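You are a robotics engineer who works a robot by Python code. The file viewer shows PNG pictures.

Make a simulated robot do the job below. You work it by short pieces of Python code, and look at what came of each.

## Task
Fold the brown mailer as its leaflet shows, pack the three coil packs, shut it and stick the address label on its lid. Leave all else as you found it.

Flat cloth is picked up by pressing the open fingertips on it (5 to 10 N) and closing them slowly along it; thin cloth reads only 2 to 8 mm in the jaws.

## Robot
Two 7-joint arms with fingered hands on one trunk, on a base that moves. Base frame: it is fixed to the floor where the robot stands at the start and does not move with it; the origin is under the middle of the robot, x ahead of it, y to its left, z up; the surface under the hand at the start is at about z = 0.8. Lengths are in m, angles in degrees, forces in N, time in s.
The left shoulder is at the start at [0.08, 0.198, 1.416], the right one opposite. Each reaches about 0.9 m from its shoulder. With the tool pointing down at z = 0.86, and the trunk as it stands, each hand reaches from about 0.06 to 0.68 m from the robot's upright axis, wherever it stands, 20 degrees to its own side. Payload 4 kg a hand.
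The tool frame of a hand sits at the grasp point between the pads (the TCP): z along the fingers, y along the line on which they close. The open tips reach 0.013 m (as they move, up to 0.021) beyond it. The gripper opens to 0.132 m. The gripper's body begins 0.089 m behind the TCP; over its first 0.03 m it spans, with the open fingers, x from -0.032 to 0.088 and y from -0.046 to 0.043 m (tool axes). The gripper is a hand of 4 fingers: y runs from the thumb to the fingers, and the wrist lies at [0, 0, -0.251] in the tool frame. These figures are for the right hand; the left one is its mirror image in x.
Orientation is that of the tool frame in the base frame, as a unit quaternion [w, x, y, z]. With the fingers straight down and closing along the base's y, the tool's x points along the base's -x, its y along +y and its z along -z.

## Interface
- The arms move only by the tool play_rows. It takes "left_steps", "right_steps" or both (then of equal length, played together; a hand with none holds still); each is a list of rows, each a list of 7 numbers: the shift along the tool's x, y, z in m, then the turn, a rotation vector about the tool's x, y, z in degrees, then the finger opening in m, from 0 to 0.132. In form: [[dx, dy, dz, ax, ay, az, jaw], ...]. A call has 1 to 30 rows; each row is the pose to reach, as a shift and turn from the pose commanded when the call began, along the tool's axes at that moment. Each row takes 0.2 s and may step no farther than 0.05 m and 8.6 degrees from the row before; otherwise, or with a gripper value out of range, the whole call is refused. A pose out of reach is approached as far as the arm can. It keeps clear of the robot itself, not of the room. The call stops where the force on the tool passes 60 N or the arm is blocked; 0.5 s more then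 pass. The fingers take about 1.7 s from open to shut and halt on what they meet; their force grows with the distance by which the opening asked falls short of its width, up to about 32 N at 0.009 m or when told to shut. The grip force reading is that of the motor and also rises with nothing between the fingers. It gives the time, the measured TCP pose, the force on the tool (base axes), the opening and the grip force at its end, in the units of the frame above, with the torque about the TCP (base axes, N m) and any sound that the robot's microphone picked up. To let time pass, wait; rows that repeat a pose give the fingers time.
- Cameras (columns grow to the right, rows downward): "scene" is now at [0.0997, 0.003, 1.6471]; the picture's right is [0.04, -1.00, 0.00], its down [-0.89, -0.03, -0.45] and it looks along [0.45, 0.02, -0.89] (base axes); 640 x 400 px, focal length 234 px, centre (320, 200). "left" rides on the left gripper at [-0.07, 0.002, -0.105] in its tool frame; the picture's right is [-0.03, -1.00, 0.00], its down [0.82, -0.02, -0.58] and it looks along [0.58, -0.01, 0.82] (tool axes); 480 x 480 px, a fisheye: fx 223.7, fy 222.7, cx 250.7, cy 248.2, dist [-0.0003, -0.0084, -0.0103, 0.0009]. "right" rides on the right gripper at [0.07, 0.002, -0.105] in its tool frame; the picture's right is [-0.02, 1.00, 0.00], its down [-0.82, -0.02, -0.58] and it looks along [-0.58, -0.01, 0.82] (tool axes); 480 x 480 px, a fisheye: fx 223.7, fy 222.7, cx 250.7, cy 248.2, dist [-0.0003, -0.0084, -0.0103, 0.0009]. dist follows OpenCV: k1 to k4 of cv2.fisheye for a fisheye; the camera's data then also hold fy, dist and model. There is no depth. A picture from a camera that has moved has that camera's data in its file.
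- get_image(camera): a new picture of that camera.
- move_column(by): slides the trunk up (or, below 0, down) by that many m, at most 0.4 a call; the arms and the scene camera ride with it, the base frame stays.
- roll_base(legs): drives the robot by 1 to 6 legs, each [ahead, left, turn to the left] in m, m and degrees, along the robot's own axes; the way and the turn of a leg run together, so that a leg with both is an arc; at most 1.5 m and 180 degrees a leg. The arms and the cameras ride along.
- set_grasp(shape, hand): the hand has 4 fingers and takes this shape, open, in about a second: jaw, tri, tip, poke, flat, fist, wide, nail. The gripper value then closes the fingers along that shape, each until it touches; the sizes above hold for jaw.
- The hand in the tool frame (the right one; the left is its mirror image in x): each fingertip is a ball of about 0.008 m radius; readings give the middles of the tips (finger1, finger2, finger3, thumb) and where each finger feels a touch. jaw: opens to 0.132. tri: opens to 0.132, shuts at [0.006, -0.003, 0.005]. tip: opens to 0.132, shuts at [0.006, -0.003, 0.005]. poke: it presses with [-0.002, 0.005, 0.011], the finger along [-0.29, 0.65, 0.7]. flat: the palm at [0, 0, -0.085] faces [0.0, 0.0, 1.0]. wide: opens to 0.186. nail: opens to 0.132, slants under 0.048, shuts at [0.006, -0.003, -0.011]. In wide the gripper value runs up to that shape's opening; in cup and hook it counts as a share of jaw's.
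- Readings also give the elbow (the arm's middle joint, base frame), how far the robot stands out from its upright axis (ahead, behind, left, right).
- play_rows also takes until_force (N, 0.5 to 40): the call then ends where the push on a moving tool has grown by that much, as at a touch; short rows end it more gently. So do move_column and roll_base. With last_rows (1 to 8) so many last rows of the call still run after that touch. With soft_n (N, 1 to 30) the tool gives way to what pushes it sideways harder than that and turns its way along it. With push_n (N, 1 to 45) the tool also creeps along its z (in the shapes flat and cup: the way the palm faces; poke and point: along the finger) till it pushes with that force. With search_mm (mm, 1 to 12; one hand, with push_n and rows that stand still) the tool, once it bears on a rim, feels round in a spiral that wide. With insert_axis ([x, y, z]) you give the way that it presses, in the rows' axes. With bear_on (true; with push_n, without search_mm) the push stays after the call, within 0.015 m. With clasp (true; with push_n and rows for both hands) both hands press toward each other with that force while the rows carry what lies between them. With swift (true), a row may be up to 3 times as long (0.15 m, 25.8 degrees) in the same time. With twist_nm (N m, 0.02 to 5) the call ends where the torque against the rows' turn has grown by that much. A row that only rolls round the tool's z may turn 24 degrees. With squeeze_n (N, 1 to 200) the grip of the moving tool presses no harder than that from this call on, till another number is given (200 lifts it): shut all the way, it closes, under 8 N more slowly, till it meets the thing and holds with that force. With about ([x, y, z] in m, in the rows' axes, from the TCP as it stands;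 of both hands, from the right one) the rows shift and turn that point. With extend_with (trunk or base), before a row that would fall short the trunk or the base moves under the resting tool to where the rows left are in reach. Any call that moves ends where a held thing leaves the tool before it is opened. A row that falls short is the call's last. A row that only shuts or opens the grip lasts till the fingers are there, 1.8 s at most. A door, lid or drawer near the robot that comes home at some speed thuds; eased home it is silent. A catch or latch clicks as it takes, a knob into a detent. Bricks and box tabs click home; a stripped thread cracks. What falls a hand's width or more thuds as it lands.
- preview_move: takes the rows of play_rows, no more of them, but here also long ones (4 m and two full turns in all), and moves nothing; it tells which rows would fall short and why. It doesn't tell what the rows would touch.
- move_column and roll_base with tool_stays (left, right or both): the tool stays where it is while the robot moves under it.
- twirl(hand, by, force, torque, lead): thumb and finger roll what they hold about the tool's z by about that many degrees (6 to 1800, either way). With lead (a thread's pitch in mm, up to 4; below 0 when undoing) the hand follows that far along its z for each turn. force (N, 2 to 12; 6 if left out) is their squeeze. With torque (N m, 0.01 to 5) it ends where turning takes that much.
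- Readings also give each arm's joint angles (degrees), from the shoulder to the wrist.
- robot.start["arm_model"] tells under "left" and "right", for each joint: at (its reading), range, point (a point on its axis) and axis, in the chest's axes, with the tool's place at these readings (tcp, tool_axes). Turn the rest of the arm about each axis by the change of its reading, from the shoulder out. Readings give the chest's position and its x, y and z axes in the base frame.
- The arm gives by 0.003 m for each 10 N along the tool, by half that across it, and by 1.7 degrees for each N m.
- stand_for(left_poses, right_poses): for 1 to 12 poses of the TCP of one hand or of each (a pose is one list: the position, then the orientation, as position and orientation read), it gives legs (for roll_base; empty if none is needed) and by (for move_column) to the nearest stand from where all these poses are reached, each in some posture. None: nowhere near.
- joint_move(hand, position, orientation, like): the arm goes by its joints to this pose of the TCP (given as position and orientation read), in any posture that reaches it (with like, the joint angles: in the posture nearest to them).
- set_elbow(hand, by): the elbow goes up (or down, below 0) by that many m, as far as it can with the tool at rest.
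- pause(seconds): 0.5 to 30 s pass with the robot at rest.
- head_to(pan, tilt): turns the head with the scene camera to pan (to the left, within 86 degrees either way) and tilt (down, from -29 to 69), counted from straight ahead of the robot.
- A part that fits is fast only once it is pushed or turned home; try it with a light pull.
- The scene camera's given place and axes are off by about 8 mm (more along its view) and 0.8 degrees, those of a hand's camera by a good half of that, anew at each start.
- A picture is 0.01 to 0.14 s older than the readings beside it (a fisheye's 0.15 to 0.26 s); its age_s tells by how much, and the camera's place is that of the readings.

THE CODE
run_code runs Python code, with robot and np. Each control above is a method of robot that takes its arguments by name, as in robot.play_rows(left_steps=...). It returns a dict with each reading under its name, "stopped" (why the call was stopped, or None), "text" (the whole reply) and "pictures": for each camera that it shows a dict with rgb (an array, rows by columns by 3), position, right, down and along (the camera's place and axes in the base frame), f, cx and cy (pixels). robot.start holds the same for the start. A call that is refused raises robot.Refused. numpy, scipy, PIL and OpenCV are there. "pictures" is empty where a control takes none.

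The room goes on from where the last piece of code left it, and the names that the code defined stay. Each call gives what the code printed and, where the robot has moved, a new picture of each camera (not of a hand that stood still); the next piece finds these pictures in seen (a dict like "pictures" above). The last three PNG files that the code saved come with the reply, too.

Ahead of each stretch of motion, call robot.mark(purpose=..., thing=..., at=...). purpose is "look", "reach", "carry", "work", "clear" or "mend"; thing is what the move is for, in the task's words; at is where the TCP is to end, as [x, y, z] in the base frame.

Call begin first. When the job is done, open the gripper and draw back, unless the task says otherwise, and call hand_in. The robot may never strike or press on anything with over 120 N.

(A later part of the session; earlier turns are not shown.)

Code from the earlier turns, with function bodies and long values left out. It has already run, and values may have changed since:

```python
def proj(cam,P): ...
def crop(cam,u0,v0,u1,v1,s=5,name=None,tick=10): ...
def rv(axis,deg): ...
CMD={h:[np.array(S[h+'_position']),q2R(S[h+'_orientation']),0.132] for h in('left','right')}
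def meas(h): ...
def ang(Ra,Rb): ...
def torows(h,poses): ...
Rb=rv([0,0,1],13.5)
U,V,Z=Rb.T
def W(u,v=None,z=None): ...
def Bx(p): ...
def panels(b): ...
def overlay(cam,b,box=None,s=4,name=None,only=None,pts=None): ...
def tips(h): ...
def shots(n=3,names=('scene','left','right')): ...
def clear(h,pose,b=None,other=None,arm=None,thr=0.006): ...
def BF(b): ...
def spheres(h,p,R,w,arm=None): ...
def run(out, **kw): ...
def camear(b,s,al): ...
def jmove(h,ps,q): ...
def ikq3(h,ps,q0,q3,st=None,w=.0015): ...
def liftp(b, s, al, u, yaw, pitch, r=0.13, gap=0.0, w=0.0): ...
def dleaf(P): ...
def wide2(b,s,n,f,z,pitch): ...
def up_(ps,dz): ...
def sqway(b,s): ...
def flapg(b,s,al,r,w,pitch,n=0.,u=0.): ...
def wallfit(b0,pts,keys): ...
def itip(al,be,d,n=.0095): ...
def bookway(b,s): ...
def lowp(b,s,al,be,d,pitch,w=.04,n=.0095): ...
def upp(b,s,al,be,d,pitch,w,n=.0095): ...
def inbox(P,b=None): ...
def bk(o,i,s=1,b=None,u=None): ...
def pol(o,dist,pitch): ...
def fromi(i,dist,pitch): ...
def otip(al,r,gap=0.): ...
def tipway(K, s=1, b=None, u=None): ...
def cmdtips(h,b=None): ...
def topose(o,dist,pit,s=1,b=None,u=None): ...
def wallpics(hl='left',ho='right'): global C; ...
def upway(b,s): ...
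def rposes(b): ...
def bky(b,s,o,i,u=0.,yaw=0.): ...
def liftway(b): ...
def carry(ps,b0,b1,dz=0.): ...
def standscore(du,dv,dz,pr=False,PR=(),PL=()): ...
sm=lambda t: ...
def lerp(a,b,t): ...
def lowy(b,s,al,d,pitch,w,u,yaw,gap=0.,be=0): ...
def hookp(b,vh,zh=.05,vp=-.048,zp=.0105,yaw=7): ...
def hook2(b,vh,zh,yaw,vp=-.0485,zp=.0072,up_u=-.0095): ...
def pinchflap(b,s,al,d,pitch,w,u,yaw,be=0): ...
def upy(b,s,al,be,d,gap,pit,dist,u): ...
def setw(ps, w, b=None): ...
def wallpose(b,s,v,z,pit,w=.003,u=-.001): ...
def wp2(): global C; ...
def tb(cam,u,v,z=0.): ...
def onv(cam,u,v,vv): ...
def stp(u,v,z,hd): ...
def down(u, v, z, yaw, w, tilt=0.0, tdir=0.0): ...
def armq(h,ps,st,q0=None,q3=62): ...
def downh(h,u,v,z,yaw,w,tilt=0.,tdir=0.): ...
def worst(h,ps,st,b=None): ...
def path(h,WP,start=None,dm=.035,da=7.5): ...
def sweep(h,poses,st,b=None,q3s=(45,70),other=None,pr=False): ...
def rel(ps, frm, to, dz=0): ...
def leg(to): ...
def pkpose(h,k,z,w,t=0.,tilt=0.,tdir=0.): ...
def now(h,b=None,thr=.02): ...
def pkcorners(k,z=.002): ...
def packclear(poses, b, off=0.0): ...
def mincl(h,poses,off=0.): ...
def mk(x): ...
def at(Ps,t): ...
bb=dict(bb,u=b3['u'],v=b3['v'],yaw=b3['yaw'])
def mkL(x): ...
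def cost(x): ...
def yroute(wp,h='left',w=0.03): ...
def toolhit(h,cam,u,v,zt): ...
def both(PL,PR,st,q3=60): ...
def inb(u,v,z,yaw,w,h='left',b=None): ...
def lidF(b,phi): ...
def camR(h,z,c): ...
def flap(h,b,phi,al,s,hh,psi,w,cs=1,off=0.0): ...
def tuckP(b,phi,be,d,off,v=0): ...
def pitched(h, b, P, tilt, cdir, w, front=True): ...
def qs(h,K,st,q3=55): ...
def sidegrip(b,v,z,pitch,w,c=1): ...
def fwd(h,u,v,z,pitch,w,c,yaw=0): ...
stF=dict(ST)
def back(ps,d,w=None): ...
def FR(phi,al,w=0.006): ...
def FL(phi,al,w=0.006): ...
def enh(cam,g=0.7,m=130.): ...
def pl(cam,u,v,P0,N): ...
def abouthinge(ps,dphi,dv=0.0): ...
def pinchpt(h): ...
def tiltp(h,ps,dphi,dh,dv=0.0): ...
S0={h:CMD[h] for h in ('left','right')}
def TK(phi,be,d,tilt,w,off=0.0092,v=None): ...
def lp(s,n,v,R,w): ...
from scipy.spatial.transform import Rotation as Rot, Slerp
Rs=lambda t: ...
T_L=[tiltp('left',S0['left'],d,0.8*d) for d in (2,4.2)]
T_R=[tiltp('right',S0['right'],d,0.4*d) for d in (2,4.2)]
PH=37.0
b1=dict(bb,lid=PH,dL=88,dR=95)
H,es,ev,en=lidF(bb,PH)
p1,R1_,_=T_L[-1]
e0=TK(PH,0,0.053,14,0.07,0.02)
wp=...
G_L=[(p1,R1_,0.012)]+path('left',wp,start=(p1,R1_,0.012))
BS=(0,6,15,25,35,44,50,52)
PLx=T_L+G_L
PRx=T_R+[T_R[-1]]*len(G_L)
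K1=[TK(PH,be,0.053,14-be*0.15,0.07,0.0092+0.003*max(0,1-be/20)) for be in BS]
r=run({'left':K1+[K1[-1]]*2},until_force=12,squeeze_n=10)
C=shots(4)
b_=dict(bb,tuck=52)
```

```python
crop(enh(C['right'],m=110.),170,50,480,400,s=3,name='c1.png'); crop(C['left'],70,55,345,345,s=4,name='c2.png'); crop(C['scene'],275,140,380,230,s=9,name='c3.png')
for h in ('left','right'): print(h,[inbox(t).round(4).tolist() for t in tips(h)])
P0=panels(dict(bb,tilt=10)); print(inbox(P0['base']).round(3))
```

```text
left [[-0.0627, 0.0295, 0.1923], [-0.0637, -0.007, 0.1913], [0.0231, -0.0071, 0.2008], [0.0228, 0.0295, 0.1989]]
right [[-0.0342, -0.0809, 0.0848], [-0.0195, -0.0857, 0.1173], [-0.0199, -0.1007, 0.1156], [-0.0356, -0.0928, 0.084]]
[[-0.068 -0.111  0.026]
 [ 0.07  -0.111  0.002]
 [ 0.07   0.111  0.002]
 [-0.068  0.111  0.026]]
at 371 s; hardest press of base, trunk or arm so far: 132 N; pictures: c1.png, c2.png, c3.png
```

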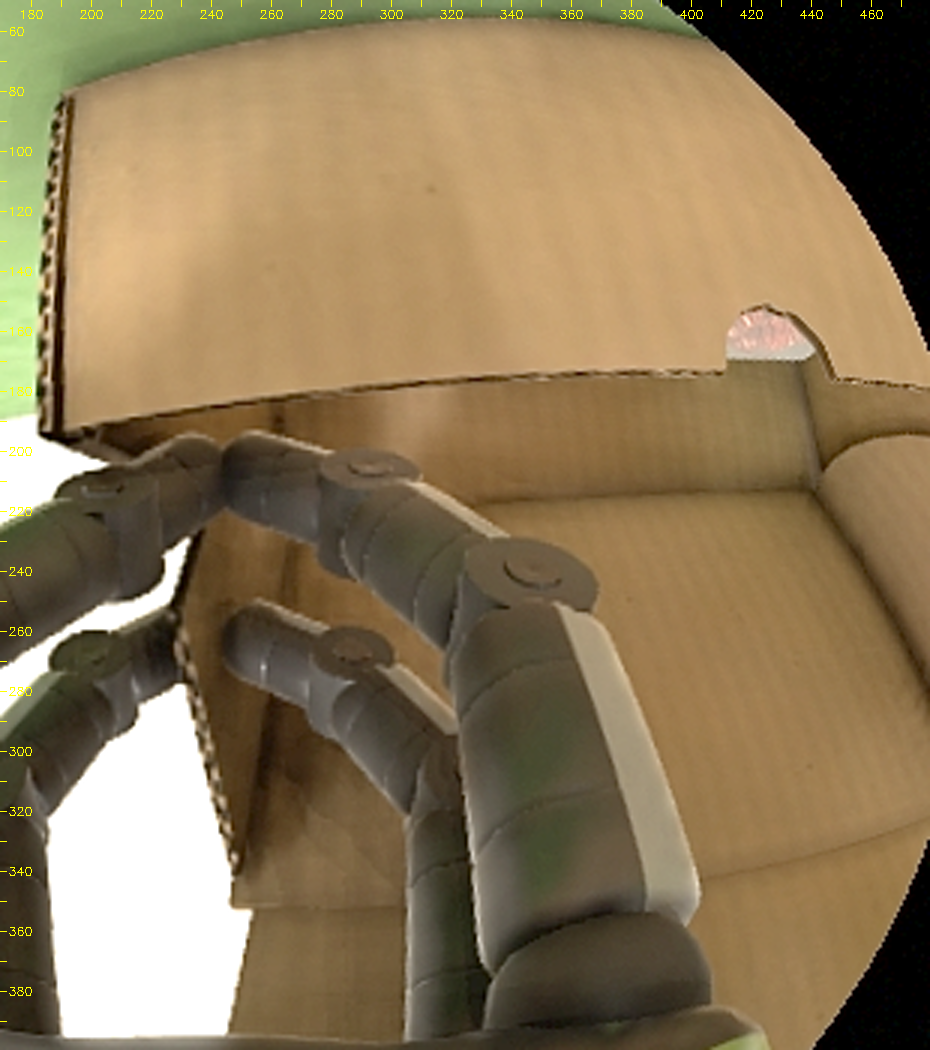

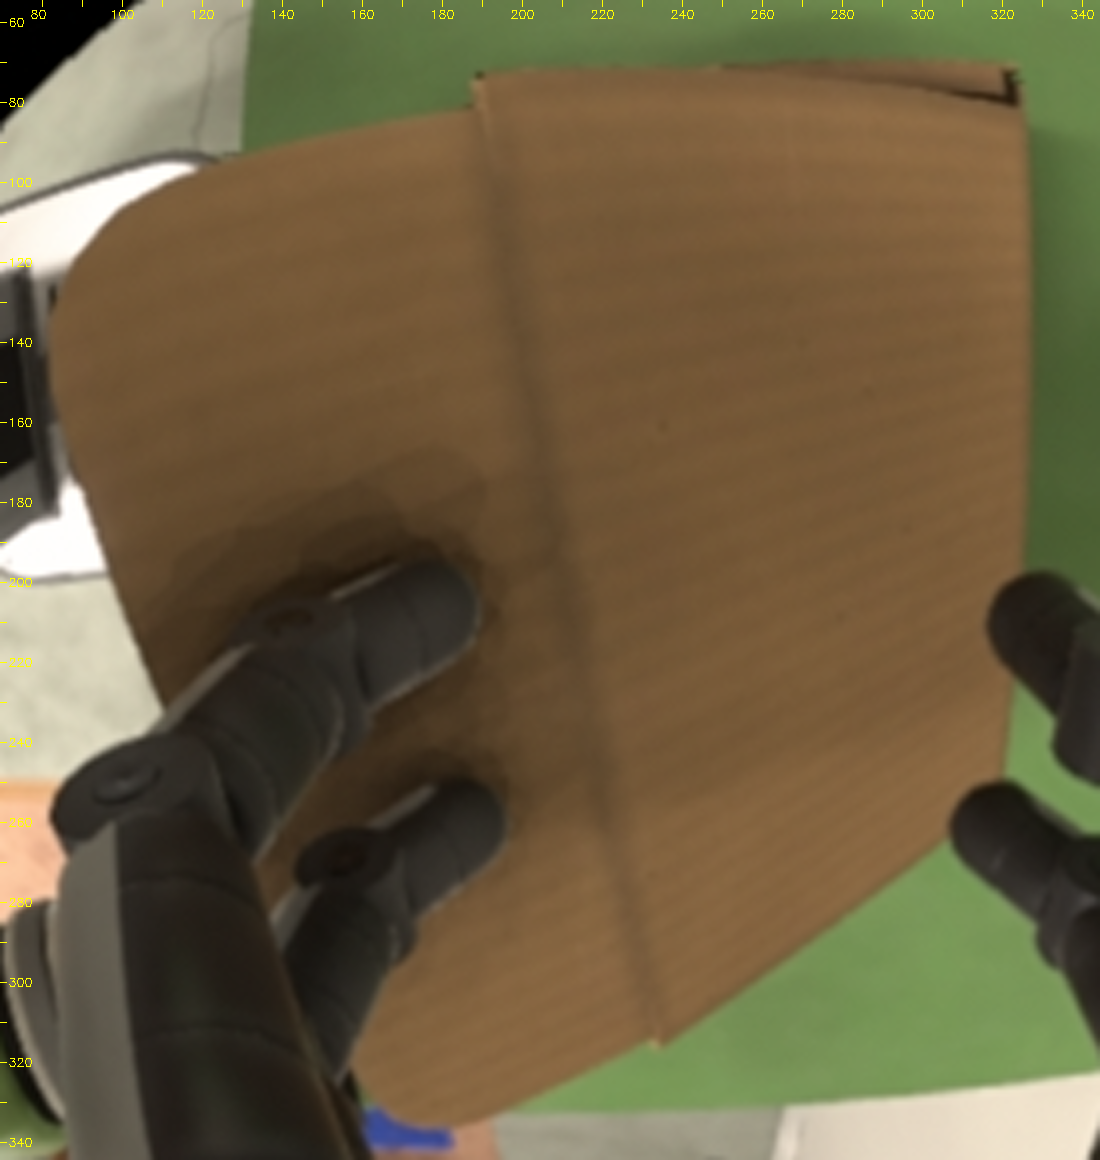

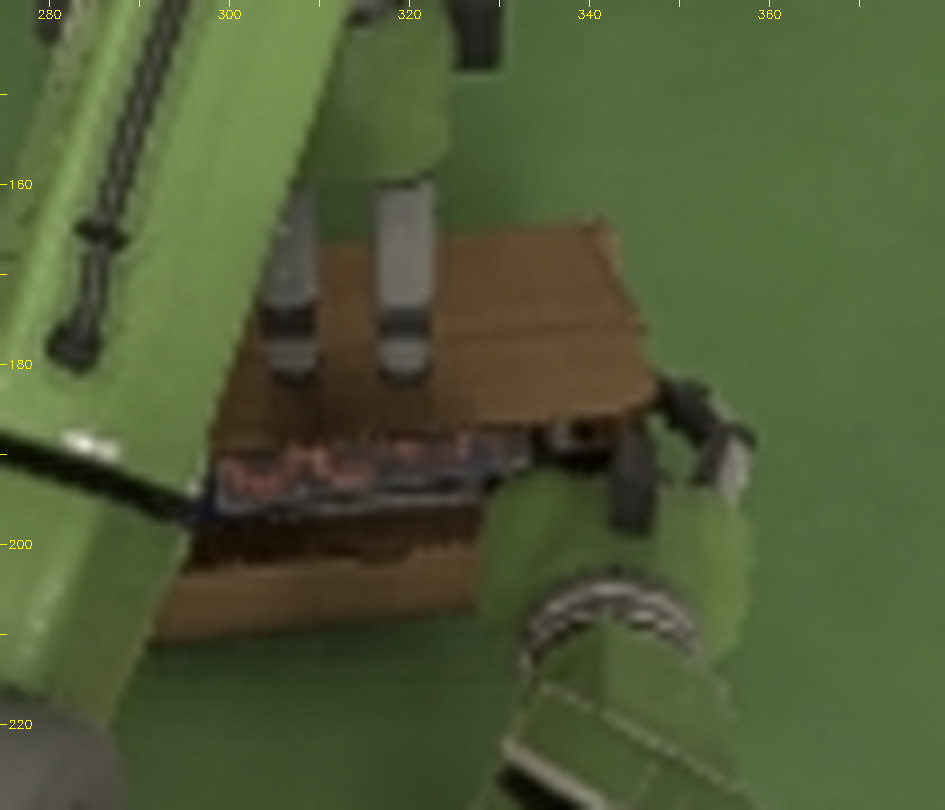

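```python
from scipy.optimize import least_squares
def gpan(x):
    u,v,z,yaw,pit,rol,lid,tuck=x
    b0=dict(bb,u=0,v=0,yaw=0,lid=lid,tuck=tuck,dL=89,dR=89)
    D=Rb@rv((0,0,1),yaw)@rv((0,-1,0),pit)@rv((1,0,0),rol) if abs(Rb[1,0]-U[1])<1e-6 else None
    return {k:W(u,v,z)+(D@inbox(P,b0).T).T for k,P in panels(b0).items()}
def gfit(x0,obs,free=range(8),pr=True):
    x0=np.array(x0,float); free=list(free); sc=np.array([.01,.01,.01,5,5,5,5,5])
    def f(y):
        x=x0.copy(); x[free]+=y*sc[free]; P=gpan(x)
        return np.concatenate([(proj(C[c],P[n][i])-[a,b])*(2 if c=='scene' else 1) for c,n,i,a,b in obs])
    s=least_squares(f,np.zeros(len(free)),loss='soft_l1',f_scale=3); x=x0.copy(); x[free]+=s.x*sc[free]
    if pr: print(s.fun.round(0)); print(dict(zip('u v z yaw pitch roll lid tuck'.split(),x.round(4).tolist())))
    return x
obs=[('right','front',0,194.5,79),('right','front',1,190,193),('right','lid',1,247,352),('right','lid',3,441,213),('left','lid',2,188,74),('left','lid',1,233.5,316.5),('left','lid',3,324,81),('left','tuck',4,83,131),('left','tuck',3,166,331),('scene','lid',1,346,175.5),('scene','lid',0,341,164.5)]
x=gfit([bb['u'],bb['v'],0,8,5,0,40,30],obs)
P=gpan(x); print(Bx(P['base']).round(3)); print(Bx(P['lid']).round(3)); print(Bx(P['tuck']).round(3)[[0,3,4,7]]); print(Bx(P['dR']).round(3))
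print([Bx(t).round(3).tolist() for t in tips('left')],[Bx(t).round(3).tolist() for t in tips('right')])
```

```text
[-2.  1.  0. -1.  2. -2. -1. -4.  1. -3.  1.  1.  3.  1. -3.  7. -4. -0. -0.  1. -3. -1.]
{'u': 0.0654, 'v': 0.1282, 'z': 0.0145, 'yaw': 9.409, 'pitch': 9.3358, 'roll': -1.6973, 'lid': 47.5933, 'tuck': 10.8318}
[[ 0.015  0.007  0.008]
 [ 0.151  0.029  0.031]
 [ 0.116  0.249  0.025]
 [-0.021  0.227  0.002]]
[[ 0.138  0.041  0.1  ]
 [ 0.026  0.025  0.173]
 [-0.006  0.222  0.168]
 [ 0.106  0.238  0.094]]
[[ 0.025  0.029  0.173]
 [-0.037  0.038  0.197]
 [-0.062  0.192  0.193]
 [-0.006  0.219  0.168]]
[[0.135 0.041 0.101]
 [0.12  0.037 0.087]
 [0.096 0.033 0.08 ]
 [0.056 0.026 0.079]
 [0.015 0.02  0.105]
 [0.031 0.026 0.17 ]]
[[-0.008, 0.146, 0.192], [-0.008, 0.11, 0.191], [0.079, 0.114, 0.201], [0.077, 0.15, 0.199]] [[0.025, 0.037, 0.085], [0.04, 0.033, 0.117], [0.04, 0.018, 0.116], [0.024, 0.025, 0.084]]
at 371 s; hardest press of base, trunk or arm so far: 132 N; pictures: none, as the robot has not moved
```

```python
Kb=[TK(PH,be,0.053,14-be*0.15,0.07,0.0092+0.003*max(0,1-be/20)) for be in (49,43,36,28,20,12,5,0)]+[TK(PH,-4,0.05,12,0.07,0.02)]
robot.mark(purpose='mend',thing='let the tipped mailer settle on the table',at=[float(x) for x in Kb[-1][0]])
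r=run({'left':Kb+[Kb[-1]]*2},squeeze_n=10)
C=shots(4)
overlay(C['right'],bb,s=2,name='c1.png'); overlay(C['left'],bb,s=2,name='c2.png')
```

```text
t 374.2 stopped: None
  left p [0.4474 0.1149 1.0464] err [ 0.4 -1.3 -0.1] 0.3 F [-0.1, 0.4, -0.6] T [0.03, 0.01, 0.01] w 0.0698 g 0.1 q [ -18.   24.   45.   54.   53. -144. -105.]
  * left_mean force [0.28, 0.04, -0.09]
  * right_mean force [0.66, -0.67, 1.46]
  * right_touch [None, [-0.0186, -0.001, 0.0038], [-0.0177, -0.0036, 0.0048], None]
  * left joints allow a turn about the tool's z of [80.0, -290.0]
  * hardest press of base, trunk or arm so far 132 N
  * stops so far 4
at 374 s; hardest press of base, trunk or arm so far: 132 N; pictures: scene, left, c1.png, c2.png
```

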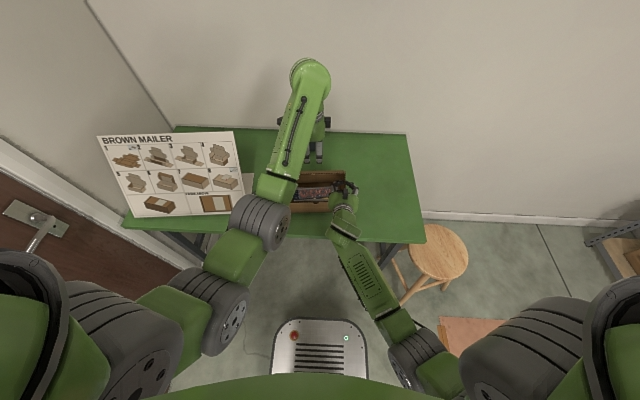

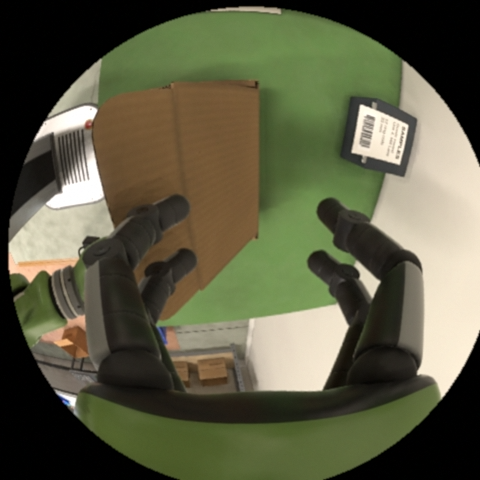

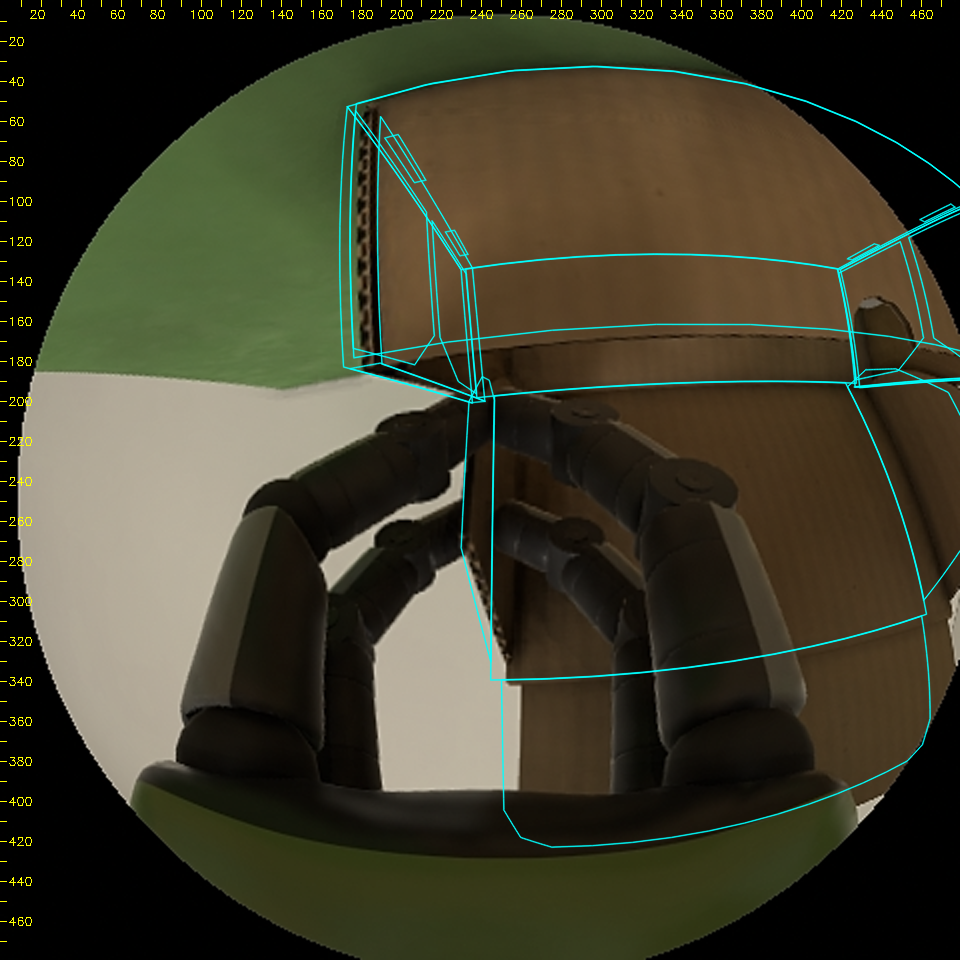

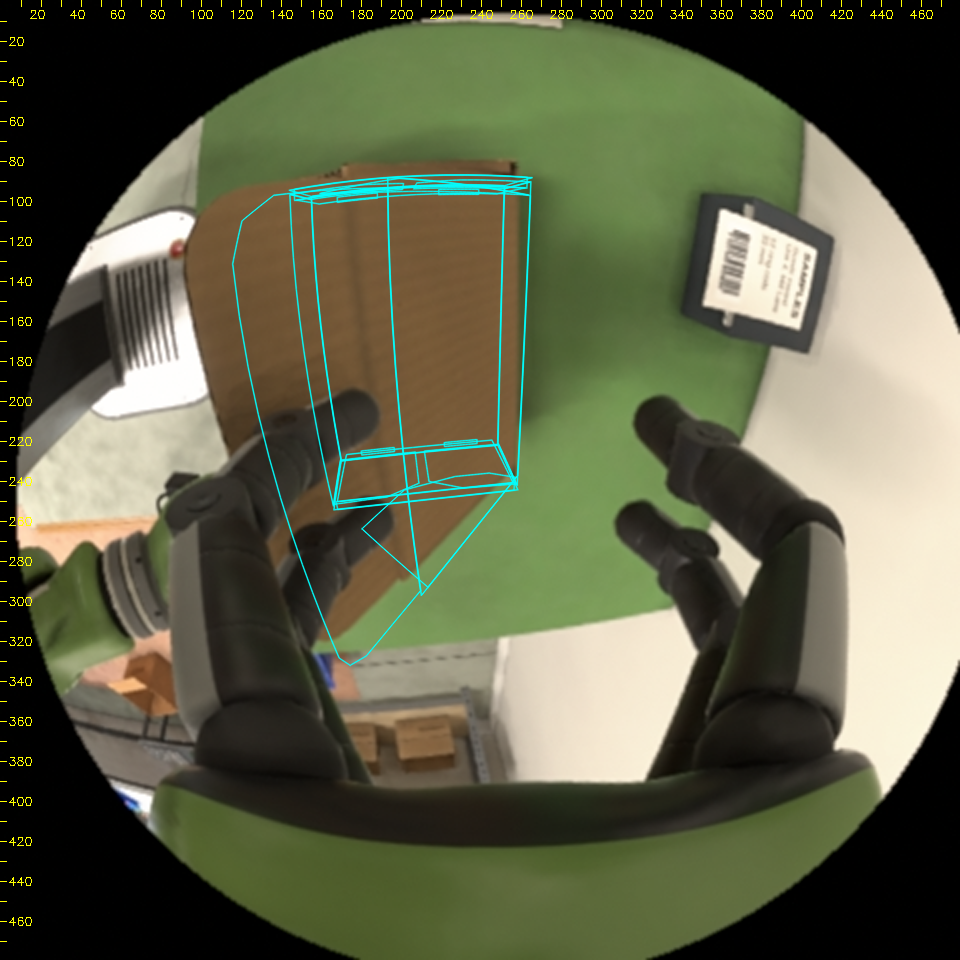

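```python
crop(C['left'],85,70,285,335,s=4,name='c2.png'); crop(enh(C['right'],m=90.),170,30,480,400,s=3,name='c1.png')
obs=[('right','front',0,187.5,51.5),('right','front',1,187,184),('right','lid',1,254,341),('right','lid',3,426,191),('left','lid',2,171.5,84.5),('left','lid',1,201,290),('left','lid',3,257,87),('left','lid',0,257,236),('left','tuck',4,92.5,128),('left','tuck',3,156,322)]
x=gfit([bb['u'],bb['v'],0,6,0,0,40,3],obs); x=gfit([bb['u'],bb['v'],0,6,0,0,40,3],obs,free=(0,1,3,6,7))
```

```text
[-2. -0.  0. -0. -2. -0.  5.  1. -0. -2. -0.  1.  2.  2.  1. -3.  0. -1.  0. -1.]
{'u': 0.0508, 'v': 0.1265, 'z': 0.0027, 'yaw': 4.4113, 'pitch': -0.3144, 'roll': -0.0765, 'lid': 41.7493, 'tuck': -3.7135}
[-2. -3. -1. -8. -2. -3.  6. -1.  0. -2.  1. -0.  1.  2.  1. -5.  1.  0.  1. -3.]
{'u': 0.0511, 'v': 0.1267, 'z': 0.0, 'yaw': 4.8005, 'pitch': 0.0, 'roll': 0.0, 'lid': 41.0007, 'tuck': -2.1763}
at 374 s; hardest press of base, trunk or arm so far: 132 N; pictures: c2.png, c1.png
```

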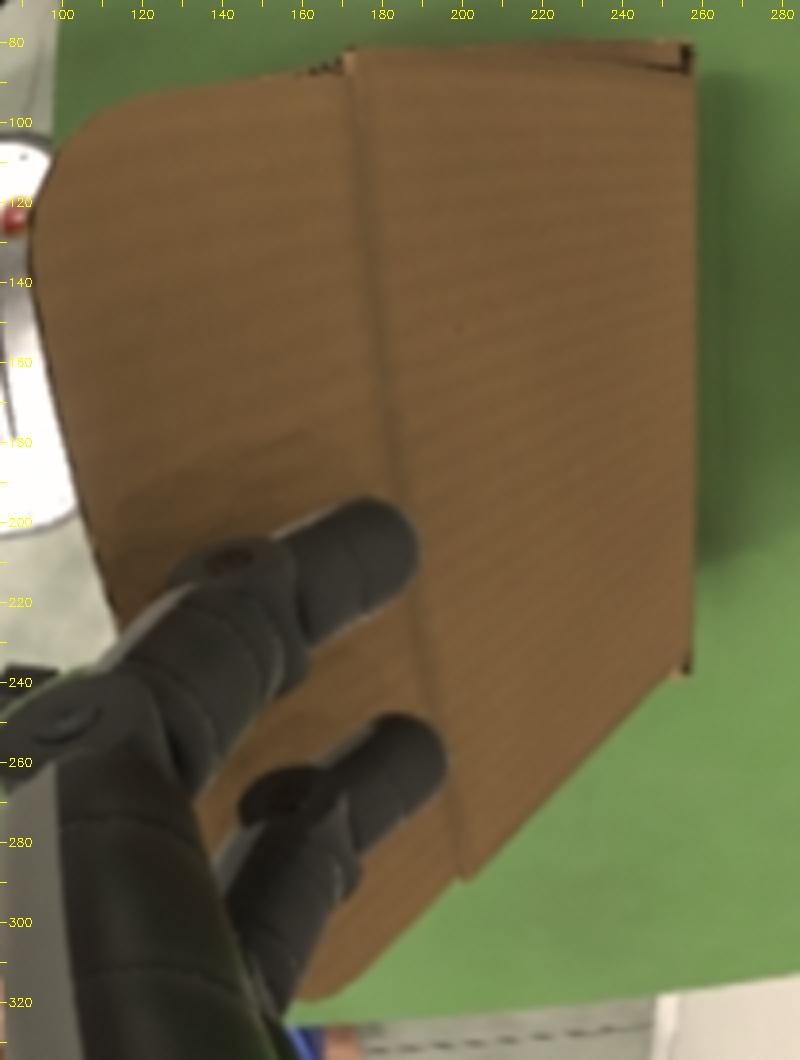

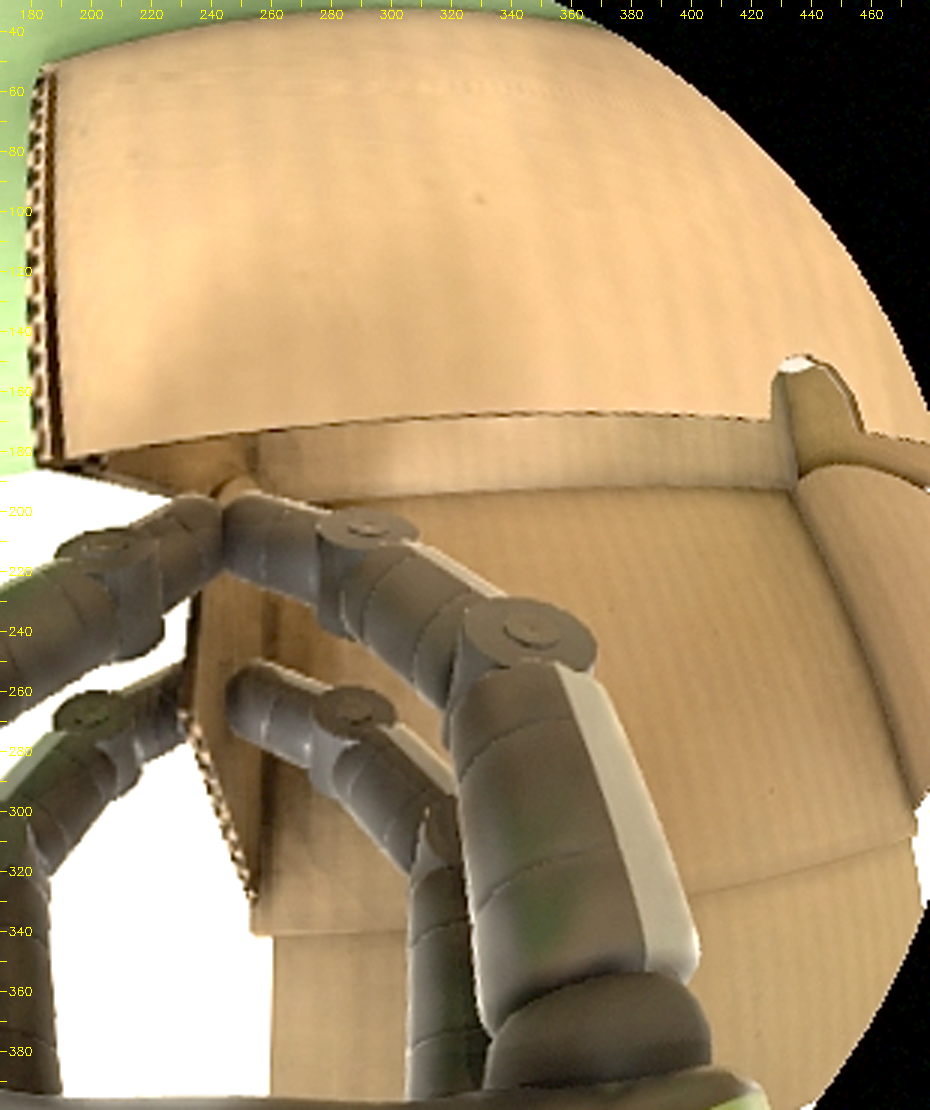

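```python
bb.update(u=0.053,v=0.1265,yaw=4.6,lid=41,tuck=0,dL=88,dR=88)
for w in (0.132,0.15,0.165,0.186):
    P_,r_,nm=spheres('right',np.zeros(3),np.eye(3),w); print(w,[(n,P_[i][1:].round(3).tolist(),float(r_[i])) for i,n in enumerate(nm) if abs(P_[i][0]-0.018)<1e-3 and P_[i][1]>0 and n in('prox','mid','dist','tip')])
def LP(phi,s,tilt,w,off=0.0092,v=0.055,b=None):
    b=b or bb; H,es,ev,en=lidF(b,phi); return pitched('left',b,H+s*es+v*ev-off*en,tilt,1,w)
a1=path('left',[LP(41,0.135,3,0.08,0.022,0.045),LP(41,0.125,2,0.08,0.0092)])
print(len(a1),[clear('left',p,bb,thr=0.01) for p in a1])
hold=LP(43,0.125,2,0.08)
pr_,Rr_,_=CMD['right']
exitR=[(pr_,Rr_,0.012),back((pr_,Rr_,0.015),0.008),back((pr_,Rr_,0.015),0.025),back((pr_,Rr_,0.018),0.046)]
evb=BF(bb)[1][:,1]
print([clear('right',p,bb,thr=0.008) for p in exitR])
```

```text
0.132 [('prox', [0.037, -0.082], 0.012), ('prox', [0.045, -0.072], 0.011875), ('prox', [0.053, -0.061], 0.01175), ('prox', [0.061, -0.05], 0.011625), ('mid', [0.069, -0.04], 0.0115), ('mid', [0.071, -0.03], 0.011166666666666667), ('mid', [0.074, -0.02], 0.010833333333333334), ('dist', [0.076, -0.01], 0.0105), ('dist', [0.075, -0.003], 0.00975), ('tip', [0.074, 0.005], 0.0085)]
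0.15 [('prox', [0.037, -0.082], 0.012), ('prox', [0.046, -0.072], 0.011875), ('prox', [0.054, -0.062], 0.01175), ('prox', [0.063, -0.052], 0.011625), ('mid', [0.072, -0.042], 0.0115), ('mid', [0.075, -0.033], 0.011166666666666667), ('mid', [0.079, -0.024], 0.010833333333333334), ('dist', [0.082, -0.015], 0.0105), ('dist', [0.082, -0.008], 0.00975), ('tip', [0.083, -0.001], 0.0085)]
0.165 [('prox', [0.037, -0.082], 0.012), ('prox', [0.046, -0.073], 0.011875), ('prox', [0.055, -0.063], 0.01175), ('prox', [0.065, -0.054], 0.011625), ('mid', [0.074, -0.044], 0.0115), ('mid', [0.078, -0.036], 0.011166666666666667), ('mid', [0.083, -0.028], 0.010833333333333334), ('dist', [0.087, -0.02], 0.0105), ('dist', [0.089, -0.013], 0.00975), ('tip', [0.09, -0.006], 0.0085)]
0.186 [('prox', [0.037, -0.082], 0.012), ('prox', [0.047, -0.073], 0.011875), ('prox', [0.057, -0.065], 0.01175), ('prox', [0.067, -0.056], 0.011625), ('mid', [0.077, -0.047], 0.0115), ('mid', [0.083, -0.04], 0.011166666666666667), ('mid', [0.088, -0.033], 0.010833333333333334), ('dist', [0.094, -0.026], 0.0105), ('dist', [0.098, -0.02], 0.00975), ('tip', [0.101, -0.013], 0.0085)]
3 [[], [], ['lid/dist -0', 'tuck/dist -0']]
[['efR/tip 6', 'oR/tip 2', 'sR/tip 0', 'iR/tip 0', 'dR/tip -0'], ['oR/tip 5', 'sR/tip 4', 'iR/tip 4', 'dR/tip 0'], ['dR/tip -0'], []]
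at 374 s; hardest press of base, trunk or arm so far: 132 N; pictures: none, as the robot has not moved
```

```python
def bpose(h,u,v,z,R,w,b=None): return (BF(b or bb)[0](u,v,z),R,w)
Rv=pitched('right',bb,np.zeros(3),0,-1,0.1)[1]
sl=Slerp([0,1],Rot.from_matrix([Rr_,Rv]))
print(inbox(exitR[-1][0]),ang(Rr_,Rv) if ang.__code__.co_argcount==2 else None)
wr=[bpose('right',-0.07,-0.165,0.137,Rs(0.12),0.02),bpose('right',-0.05,-0.215,0.145,Rs(0.45),0.07),bpose('right',-0.02,-0.2,0.14,Rs(0.8),0.14),bpose('right',-0.012,-0.17,0.135,Rv,0.186)]
mvR=path('right',wr,start=exitR[-1],da=7.5)
nA=len(a1)+1
PRx=[CMD['right']]*nA+exitR+mvR
n0=nA+len(exitR)+6; n1=len(PRx)-n0
ts=0.5-0.5*np.cos(np.linspace(0,np.pi,n1+1)[1:]); ts=0.5*ts+0.5*np.linspace(0,1,n1+1)[1:]
phis=[41]*len(a1)+[43]*(n0-len(a1))+list(43+38*ts)
PLx=a1+[hold]*(n0-len(a1))+[LP(43+38*t,0.125-0.013*t,2+14*t,0.08) for t in ts]
print(len(PLx),len(PRx),max(abs(np.diff([p[2] for p in PRx]))))
for i in range(nA+3,len(PRx)):
    b_=dict(bb,lid=phis[i]); c=clear('right',PRx[i],b_,thr=0.02); c2=clear('left',PLx[i],b_,thr=0.006)
    print(i,round(phis[i]),c,c2)
sweep('right',PRx,stF,None,q3s=(35,55)); sweep('left',PLx,stF,None,q3s=(45,)); print(both(PLx,PRx,stF,45)[0])
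```

```text
[-0.0721 -0.0891  0.1244] 114.51539796853713
24 24 0.014721698911199593
7 43 ['dR/tip 17'] ['lid/tip -0', 'tuck/dist 0']
8 43 ['dR/tip 19'] ['lid/tip -0', 'tuck/dist 0']
9 43 [] ['lid/tip -0', 'tuck/dist 0']
10 43 [] ['lid/tip -0', 'tuck/dist 0']
11 43 [] ['lid/tip -0', 'tuck/dist 0']
12 43 [] ['lid/tip -0', 'tuck/dist 0']
13 43 [] ['lid/tip -0', 'tuck/dist 0']
14 45 [] ['lid/tip -0', 'tuck/dist 0']
15 49 [] ['lid/tip -0', 'tuck/dist 1']
16 53 [] ['lid/tip -0', 'tuck/dist 2']
17 57 [] ['lid/tip -0', 'tuck/dist 3']
18 62 [] ['lid/tip -0', 'tuck/dist 4']
19 67 [] ['lid/tip -0', 'tuck/dist 5']
20 71 [] ['lid/tip -0']
21 75 [] ['lid/tip -0']
22 79 [] ['lid/tip -0']
23 81 [] ['lid/tip -0']
q3 35: q1 -32..6 q2>=-32 q6>=-139 q7 -123..-21 e0.0 leaf 291@5 {}
q3 55: q1 -32..6 q2>=-43 q6>=-127 q7 -131..-17 e0.0 leaf 291@5 {}
q3 45: q1 -14..-10 q2>=5 q6>=-138 q7 -124..-110 e0.0 leaf 118@2 {}
(0.079, 4, 'dist/mid')
at 374 s; hardest press of base, trunk or arm so far: 132 N; pictures: none, as the robot has not moved
```

```python
def untilt(ps,a): return (ps[0],rv(tuple(evb),a)@ps[1],ps[2])
print((untilt((pr_,Rr_,0),10)[1][:,2]@Z),(Rr_[:,2]@Z))
exitR=[(pr_,Rr_,0.012),untilt(back((pr_,Rr_,0.015),0.008),2.5),untilt(back((pr_,Rr_,0.015),0.024),7),untilt(back((pr_,Rr_,0.018),0.04),12)]
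exitR[-1]=(exitR[-1][0]-evb*0.004+Z*0.003,exitR[-1][1],0.018)
sl=Slerp([0,1],Rot.from_matrix([exitR[-1][1],Rv]))
wr=[bpose('right',-0.064,-0.16,0.134,Rs(0.15),0.025),bpose('right',-0.045,-0.21,0.142,Rs(0.45),0.075),bpose('right',-0.02,-0.2,0.14,Rs(0.8),0.14),bpose('right',-0.012,-0.17,0.135,Rv,0.186)]
mvR=path('right',wr,start=exitR[-1],da=6.5)
PRx=[CMD['right']]*nA+exitR+mvR
n0=nA+len(exitR)+5; n1=len(PRx)-n0
ts=0.5-0.5*np.cos(np.linspace(0,np.pi,n1+1)[1:]); ts=0.5*ts+0.5*np.linspace(0,1,n1+1)[1:]
phis=[41]*len(a1)+[43]*(n0-len(a1))+list(43+38*ts)
PLx=a1+[hold]*(n0-len(a1))+[LP(43+38*t,0.125-0.013*t,2+14*t,0.08) for t in ts]
print(len(PLx),len(PRx),max(abs(np.diff([p[2] for p in PRx]))))
for i in range(nA,len(PRx)):
    c=clear('right',PRx[i],dict(bb,lid=phis[i]),thr=0.012)
    if c: print(i,round(phis[i]),c)
sweep('right',PRx,stF,None,q3s=(35,45,55)); print(both(PLx,PRx,stF,45)[0])
```

```text
-0.6015745880634314 -0.4549724395374272
25 25 0.013529411764705929
4 43 ['efR/tip 6', 'oR/tip 2', 'sR/tip 0', 'iR/tip 0', 'dR/tip -2']
5 43 ['efR/tip 9', 'oR/tip 5', 'sR/tip 4', 'iR/tip 4', 'dR/tip 0']
6 43 ['sR/tip 12', 'iR/tip 12', 'dR/tip -1']
8 43 ['dR/tip 7']
q3 35: q1 -29..3 q2>=-24 q6>=-139 q7 -123..-24 e0.0 leaf 291@5 {}
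q3 45: q1 -29..3 q2>=-29 q6>=-134 q7 -127..-22 e0.0 leaf 291@5 {}
q3 55: q1 -29..3 q2>=-35 q6>=-127 q7 -131..-20 e0.0 leaf 291@5 {}
(0.078, 5, 'dist/mid')
at 374 s; hardest press of base, trunk or arm so far: 132 N; pictures: none, as the robot has not moved
```

```python
robot.mark(purpose='work',thing="press the mailer's lid down, dust flaps inside",at=[float(x) for x in PLx[-1][0]])
r=run({'left':PLx+[PLx[-1]],'right':PRx+[PRx[-1]]},squeeze_n=20)
C=shots(4); b_=dict(bb,lid=81)
overlay(C['right'],b_,s=2,name='c1.png'); overlay(C['left'],b_,s=2,name='c2.png')
```

```text
t 380.5 stopped: None
  left p [0.416  0.1587 0.9171] err [ 0.2 -0.7  0.5] 0.6 F [-0.7, 0.8, 0.6] T [0.01, 0.08, -0.02] w 0.08 g 0.0 q [ -14.   10.   33.   69.   36. -120. -122.]
  right p [ 0.4685 -0.0596  0.9339] err [-0.5  0.3 -1.1] 0.4 F [-0.2, -0.1, 0.3] T [-0.01, -0.01, 0.0] w 0.1348 g 0.1 q [  -7.   19.   46.   41.   49. -133. -128.]
  * left_touch [[-0.0214, 0.0491, 0.0132], None, None, None]
  * left joints allow a turn about the tool's z of [50.0, -300.0]
  * right joints allow a turn about the tool's z of [310.0, -50.0]
  * hardest press of base, trunk or arm so far 132 N
  * stops so far 4
at 381 s; hardest press of base, trunk or arm so far: 132 N; pictures: scene, right, left, c1.png, c2.png
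```

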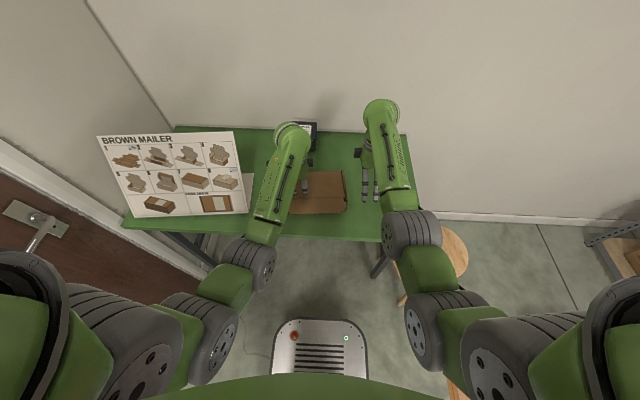

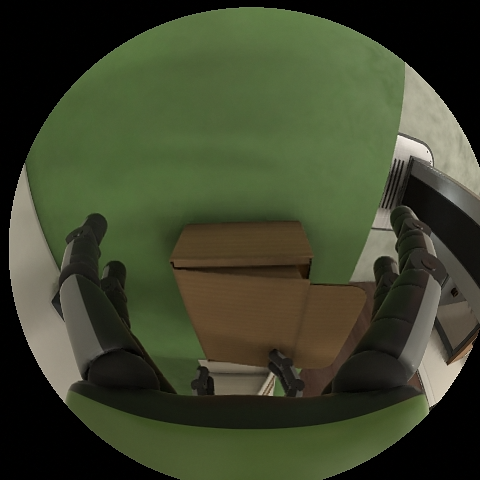

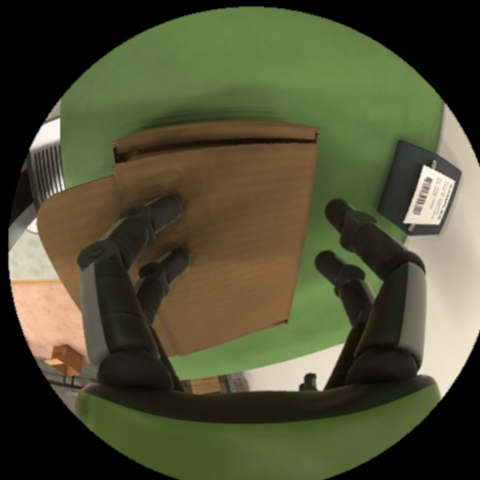

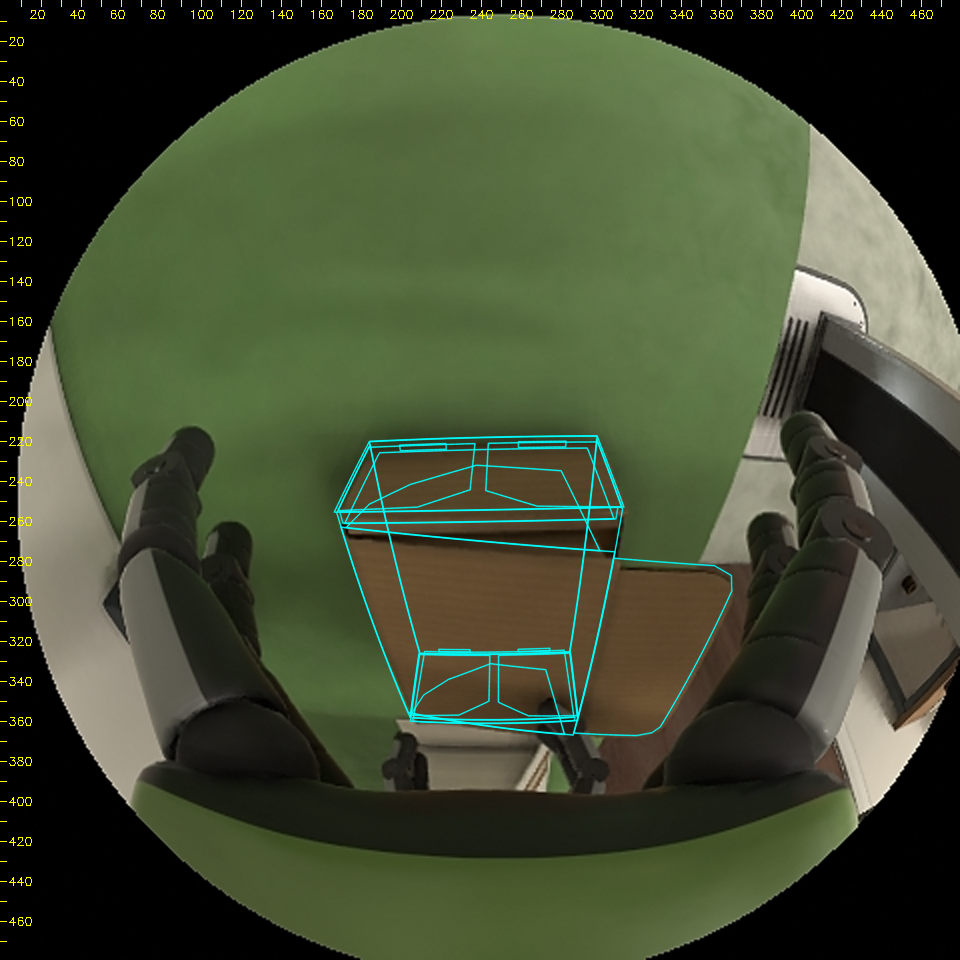

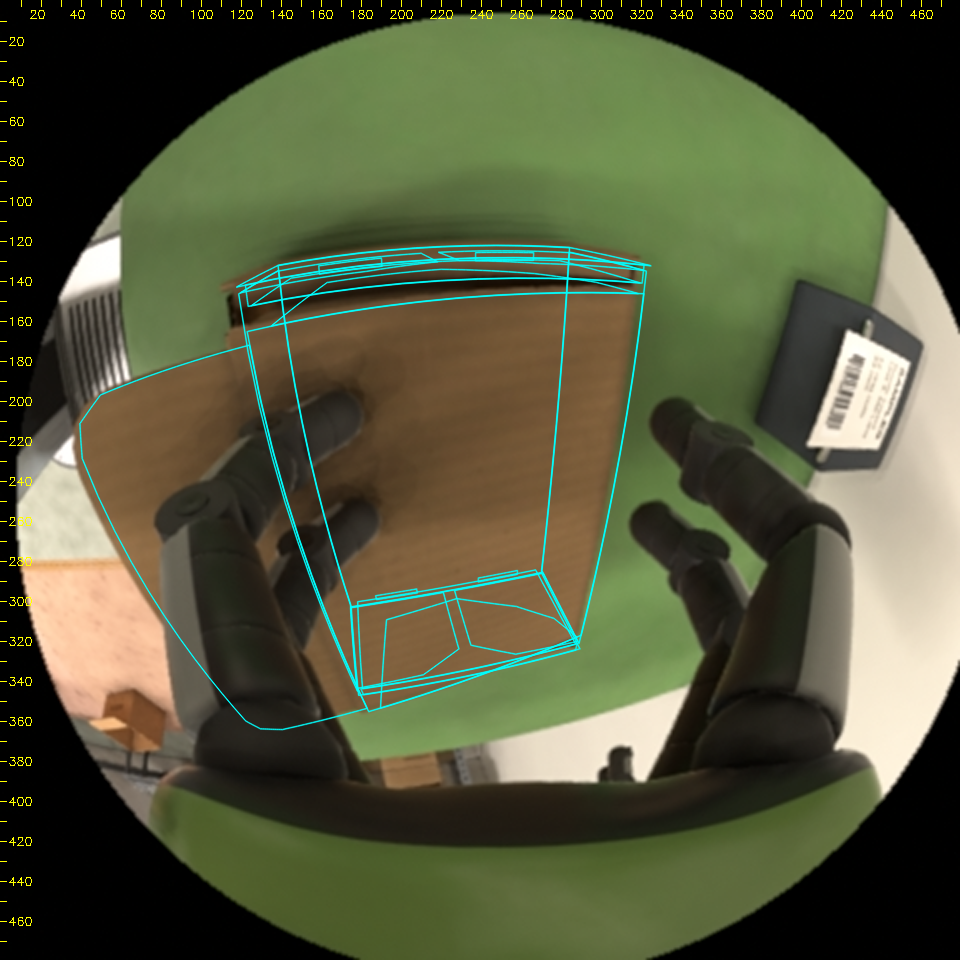

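```python
crop(enh(C['right'],m=130.),160,210,380,380,s=6,name='c1.png'); crop(enh(C['left'],m=170.),100,110,330,200,s=6,name='c2.png')
p_,R_=meas('right')[:2]; print([np.round(R_.T@(np.array(t)-p_),4) for t in tips('right')]); print([np.round(proj(C['right'],np.array(t)),1) for t in tips('right')])
```

```text
[array([0.0175, 0.083 , 0.0006]), array([-0.0183,  0.0828, -0.0003]), array([-0.018 , -0.081 ,  0.0009]), array([ 0.0172, -0.0816,  0.    ])]
[array([386.4, 209.5]), array([371.9, 257.6]), array([130.3, 260.4]), array([112.6, 215.5])]
at 381 s; hardest press of base, trunk or arm so far: 132 N; pictures: c1.png, c2.png
```

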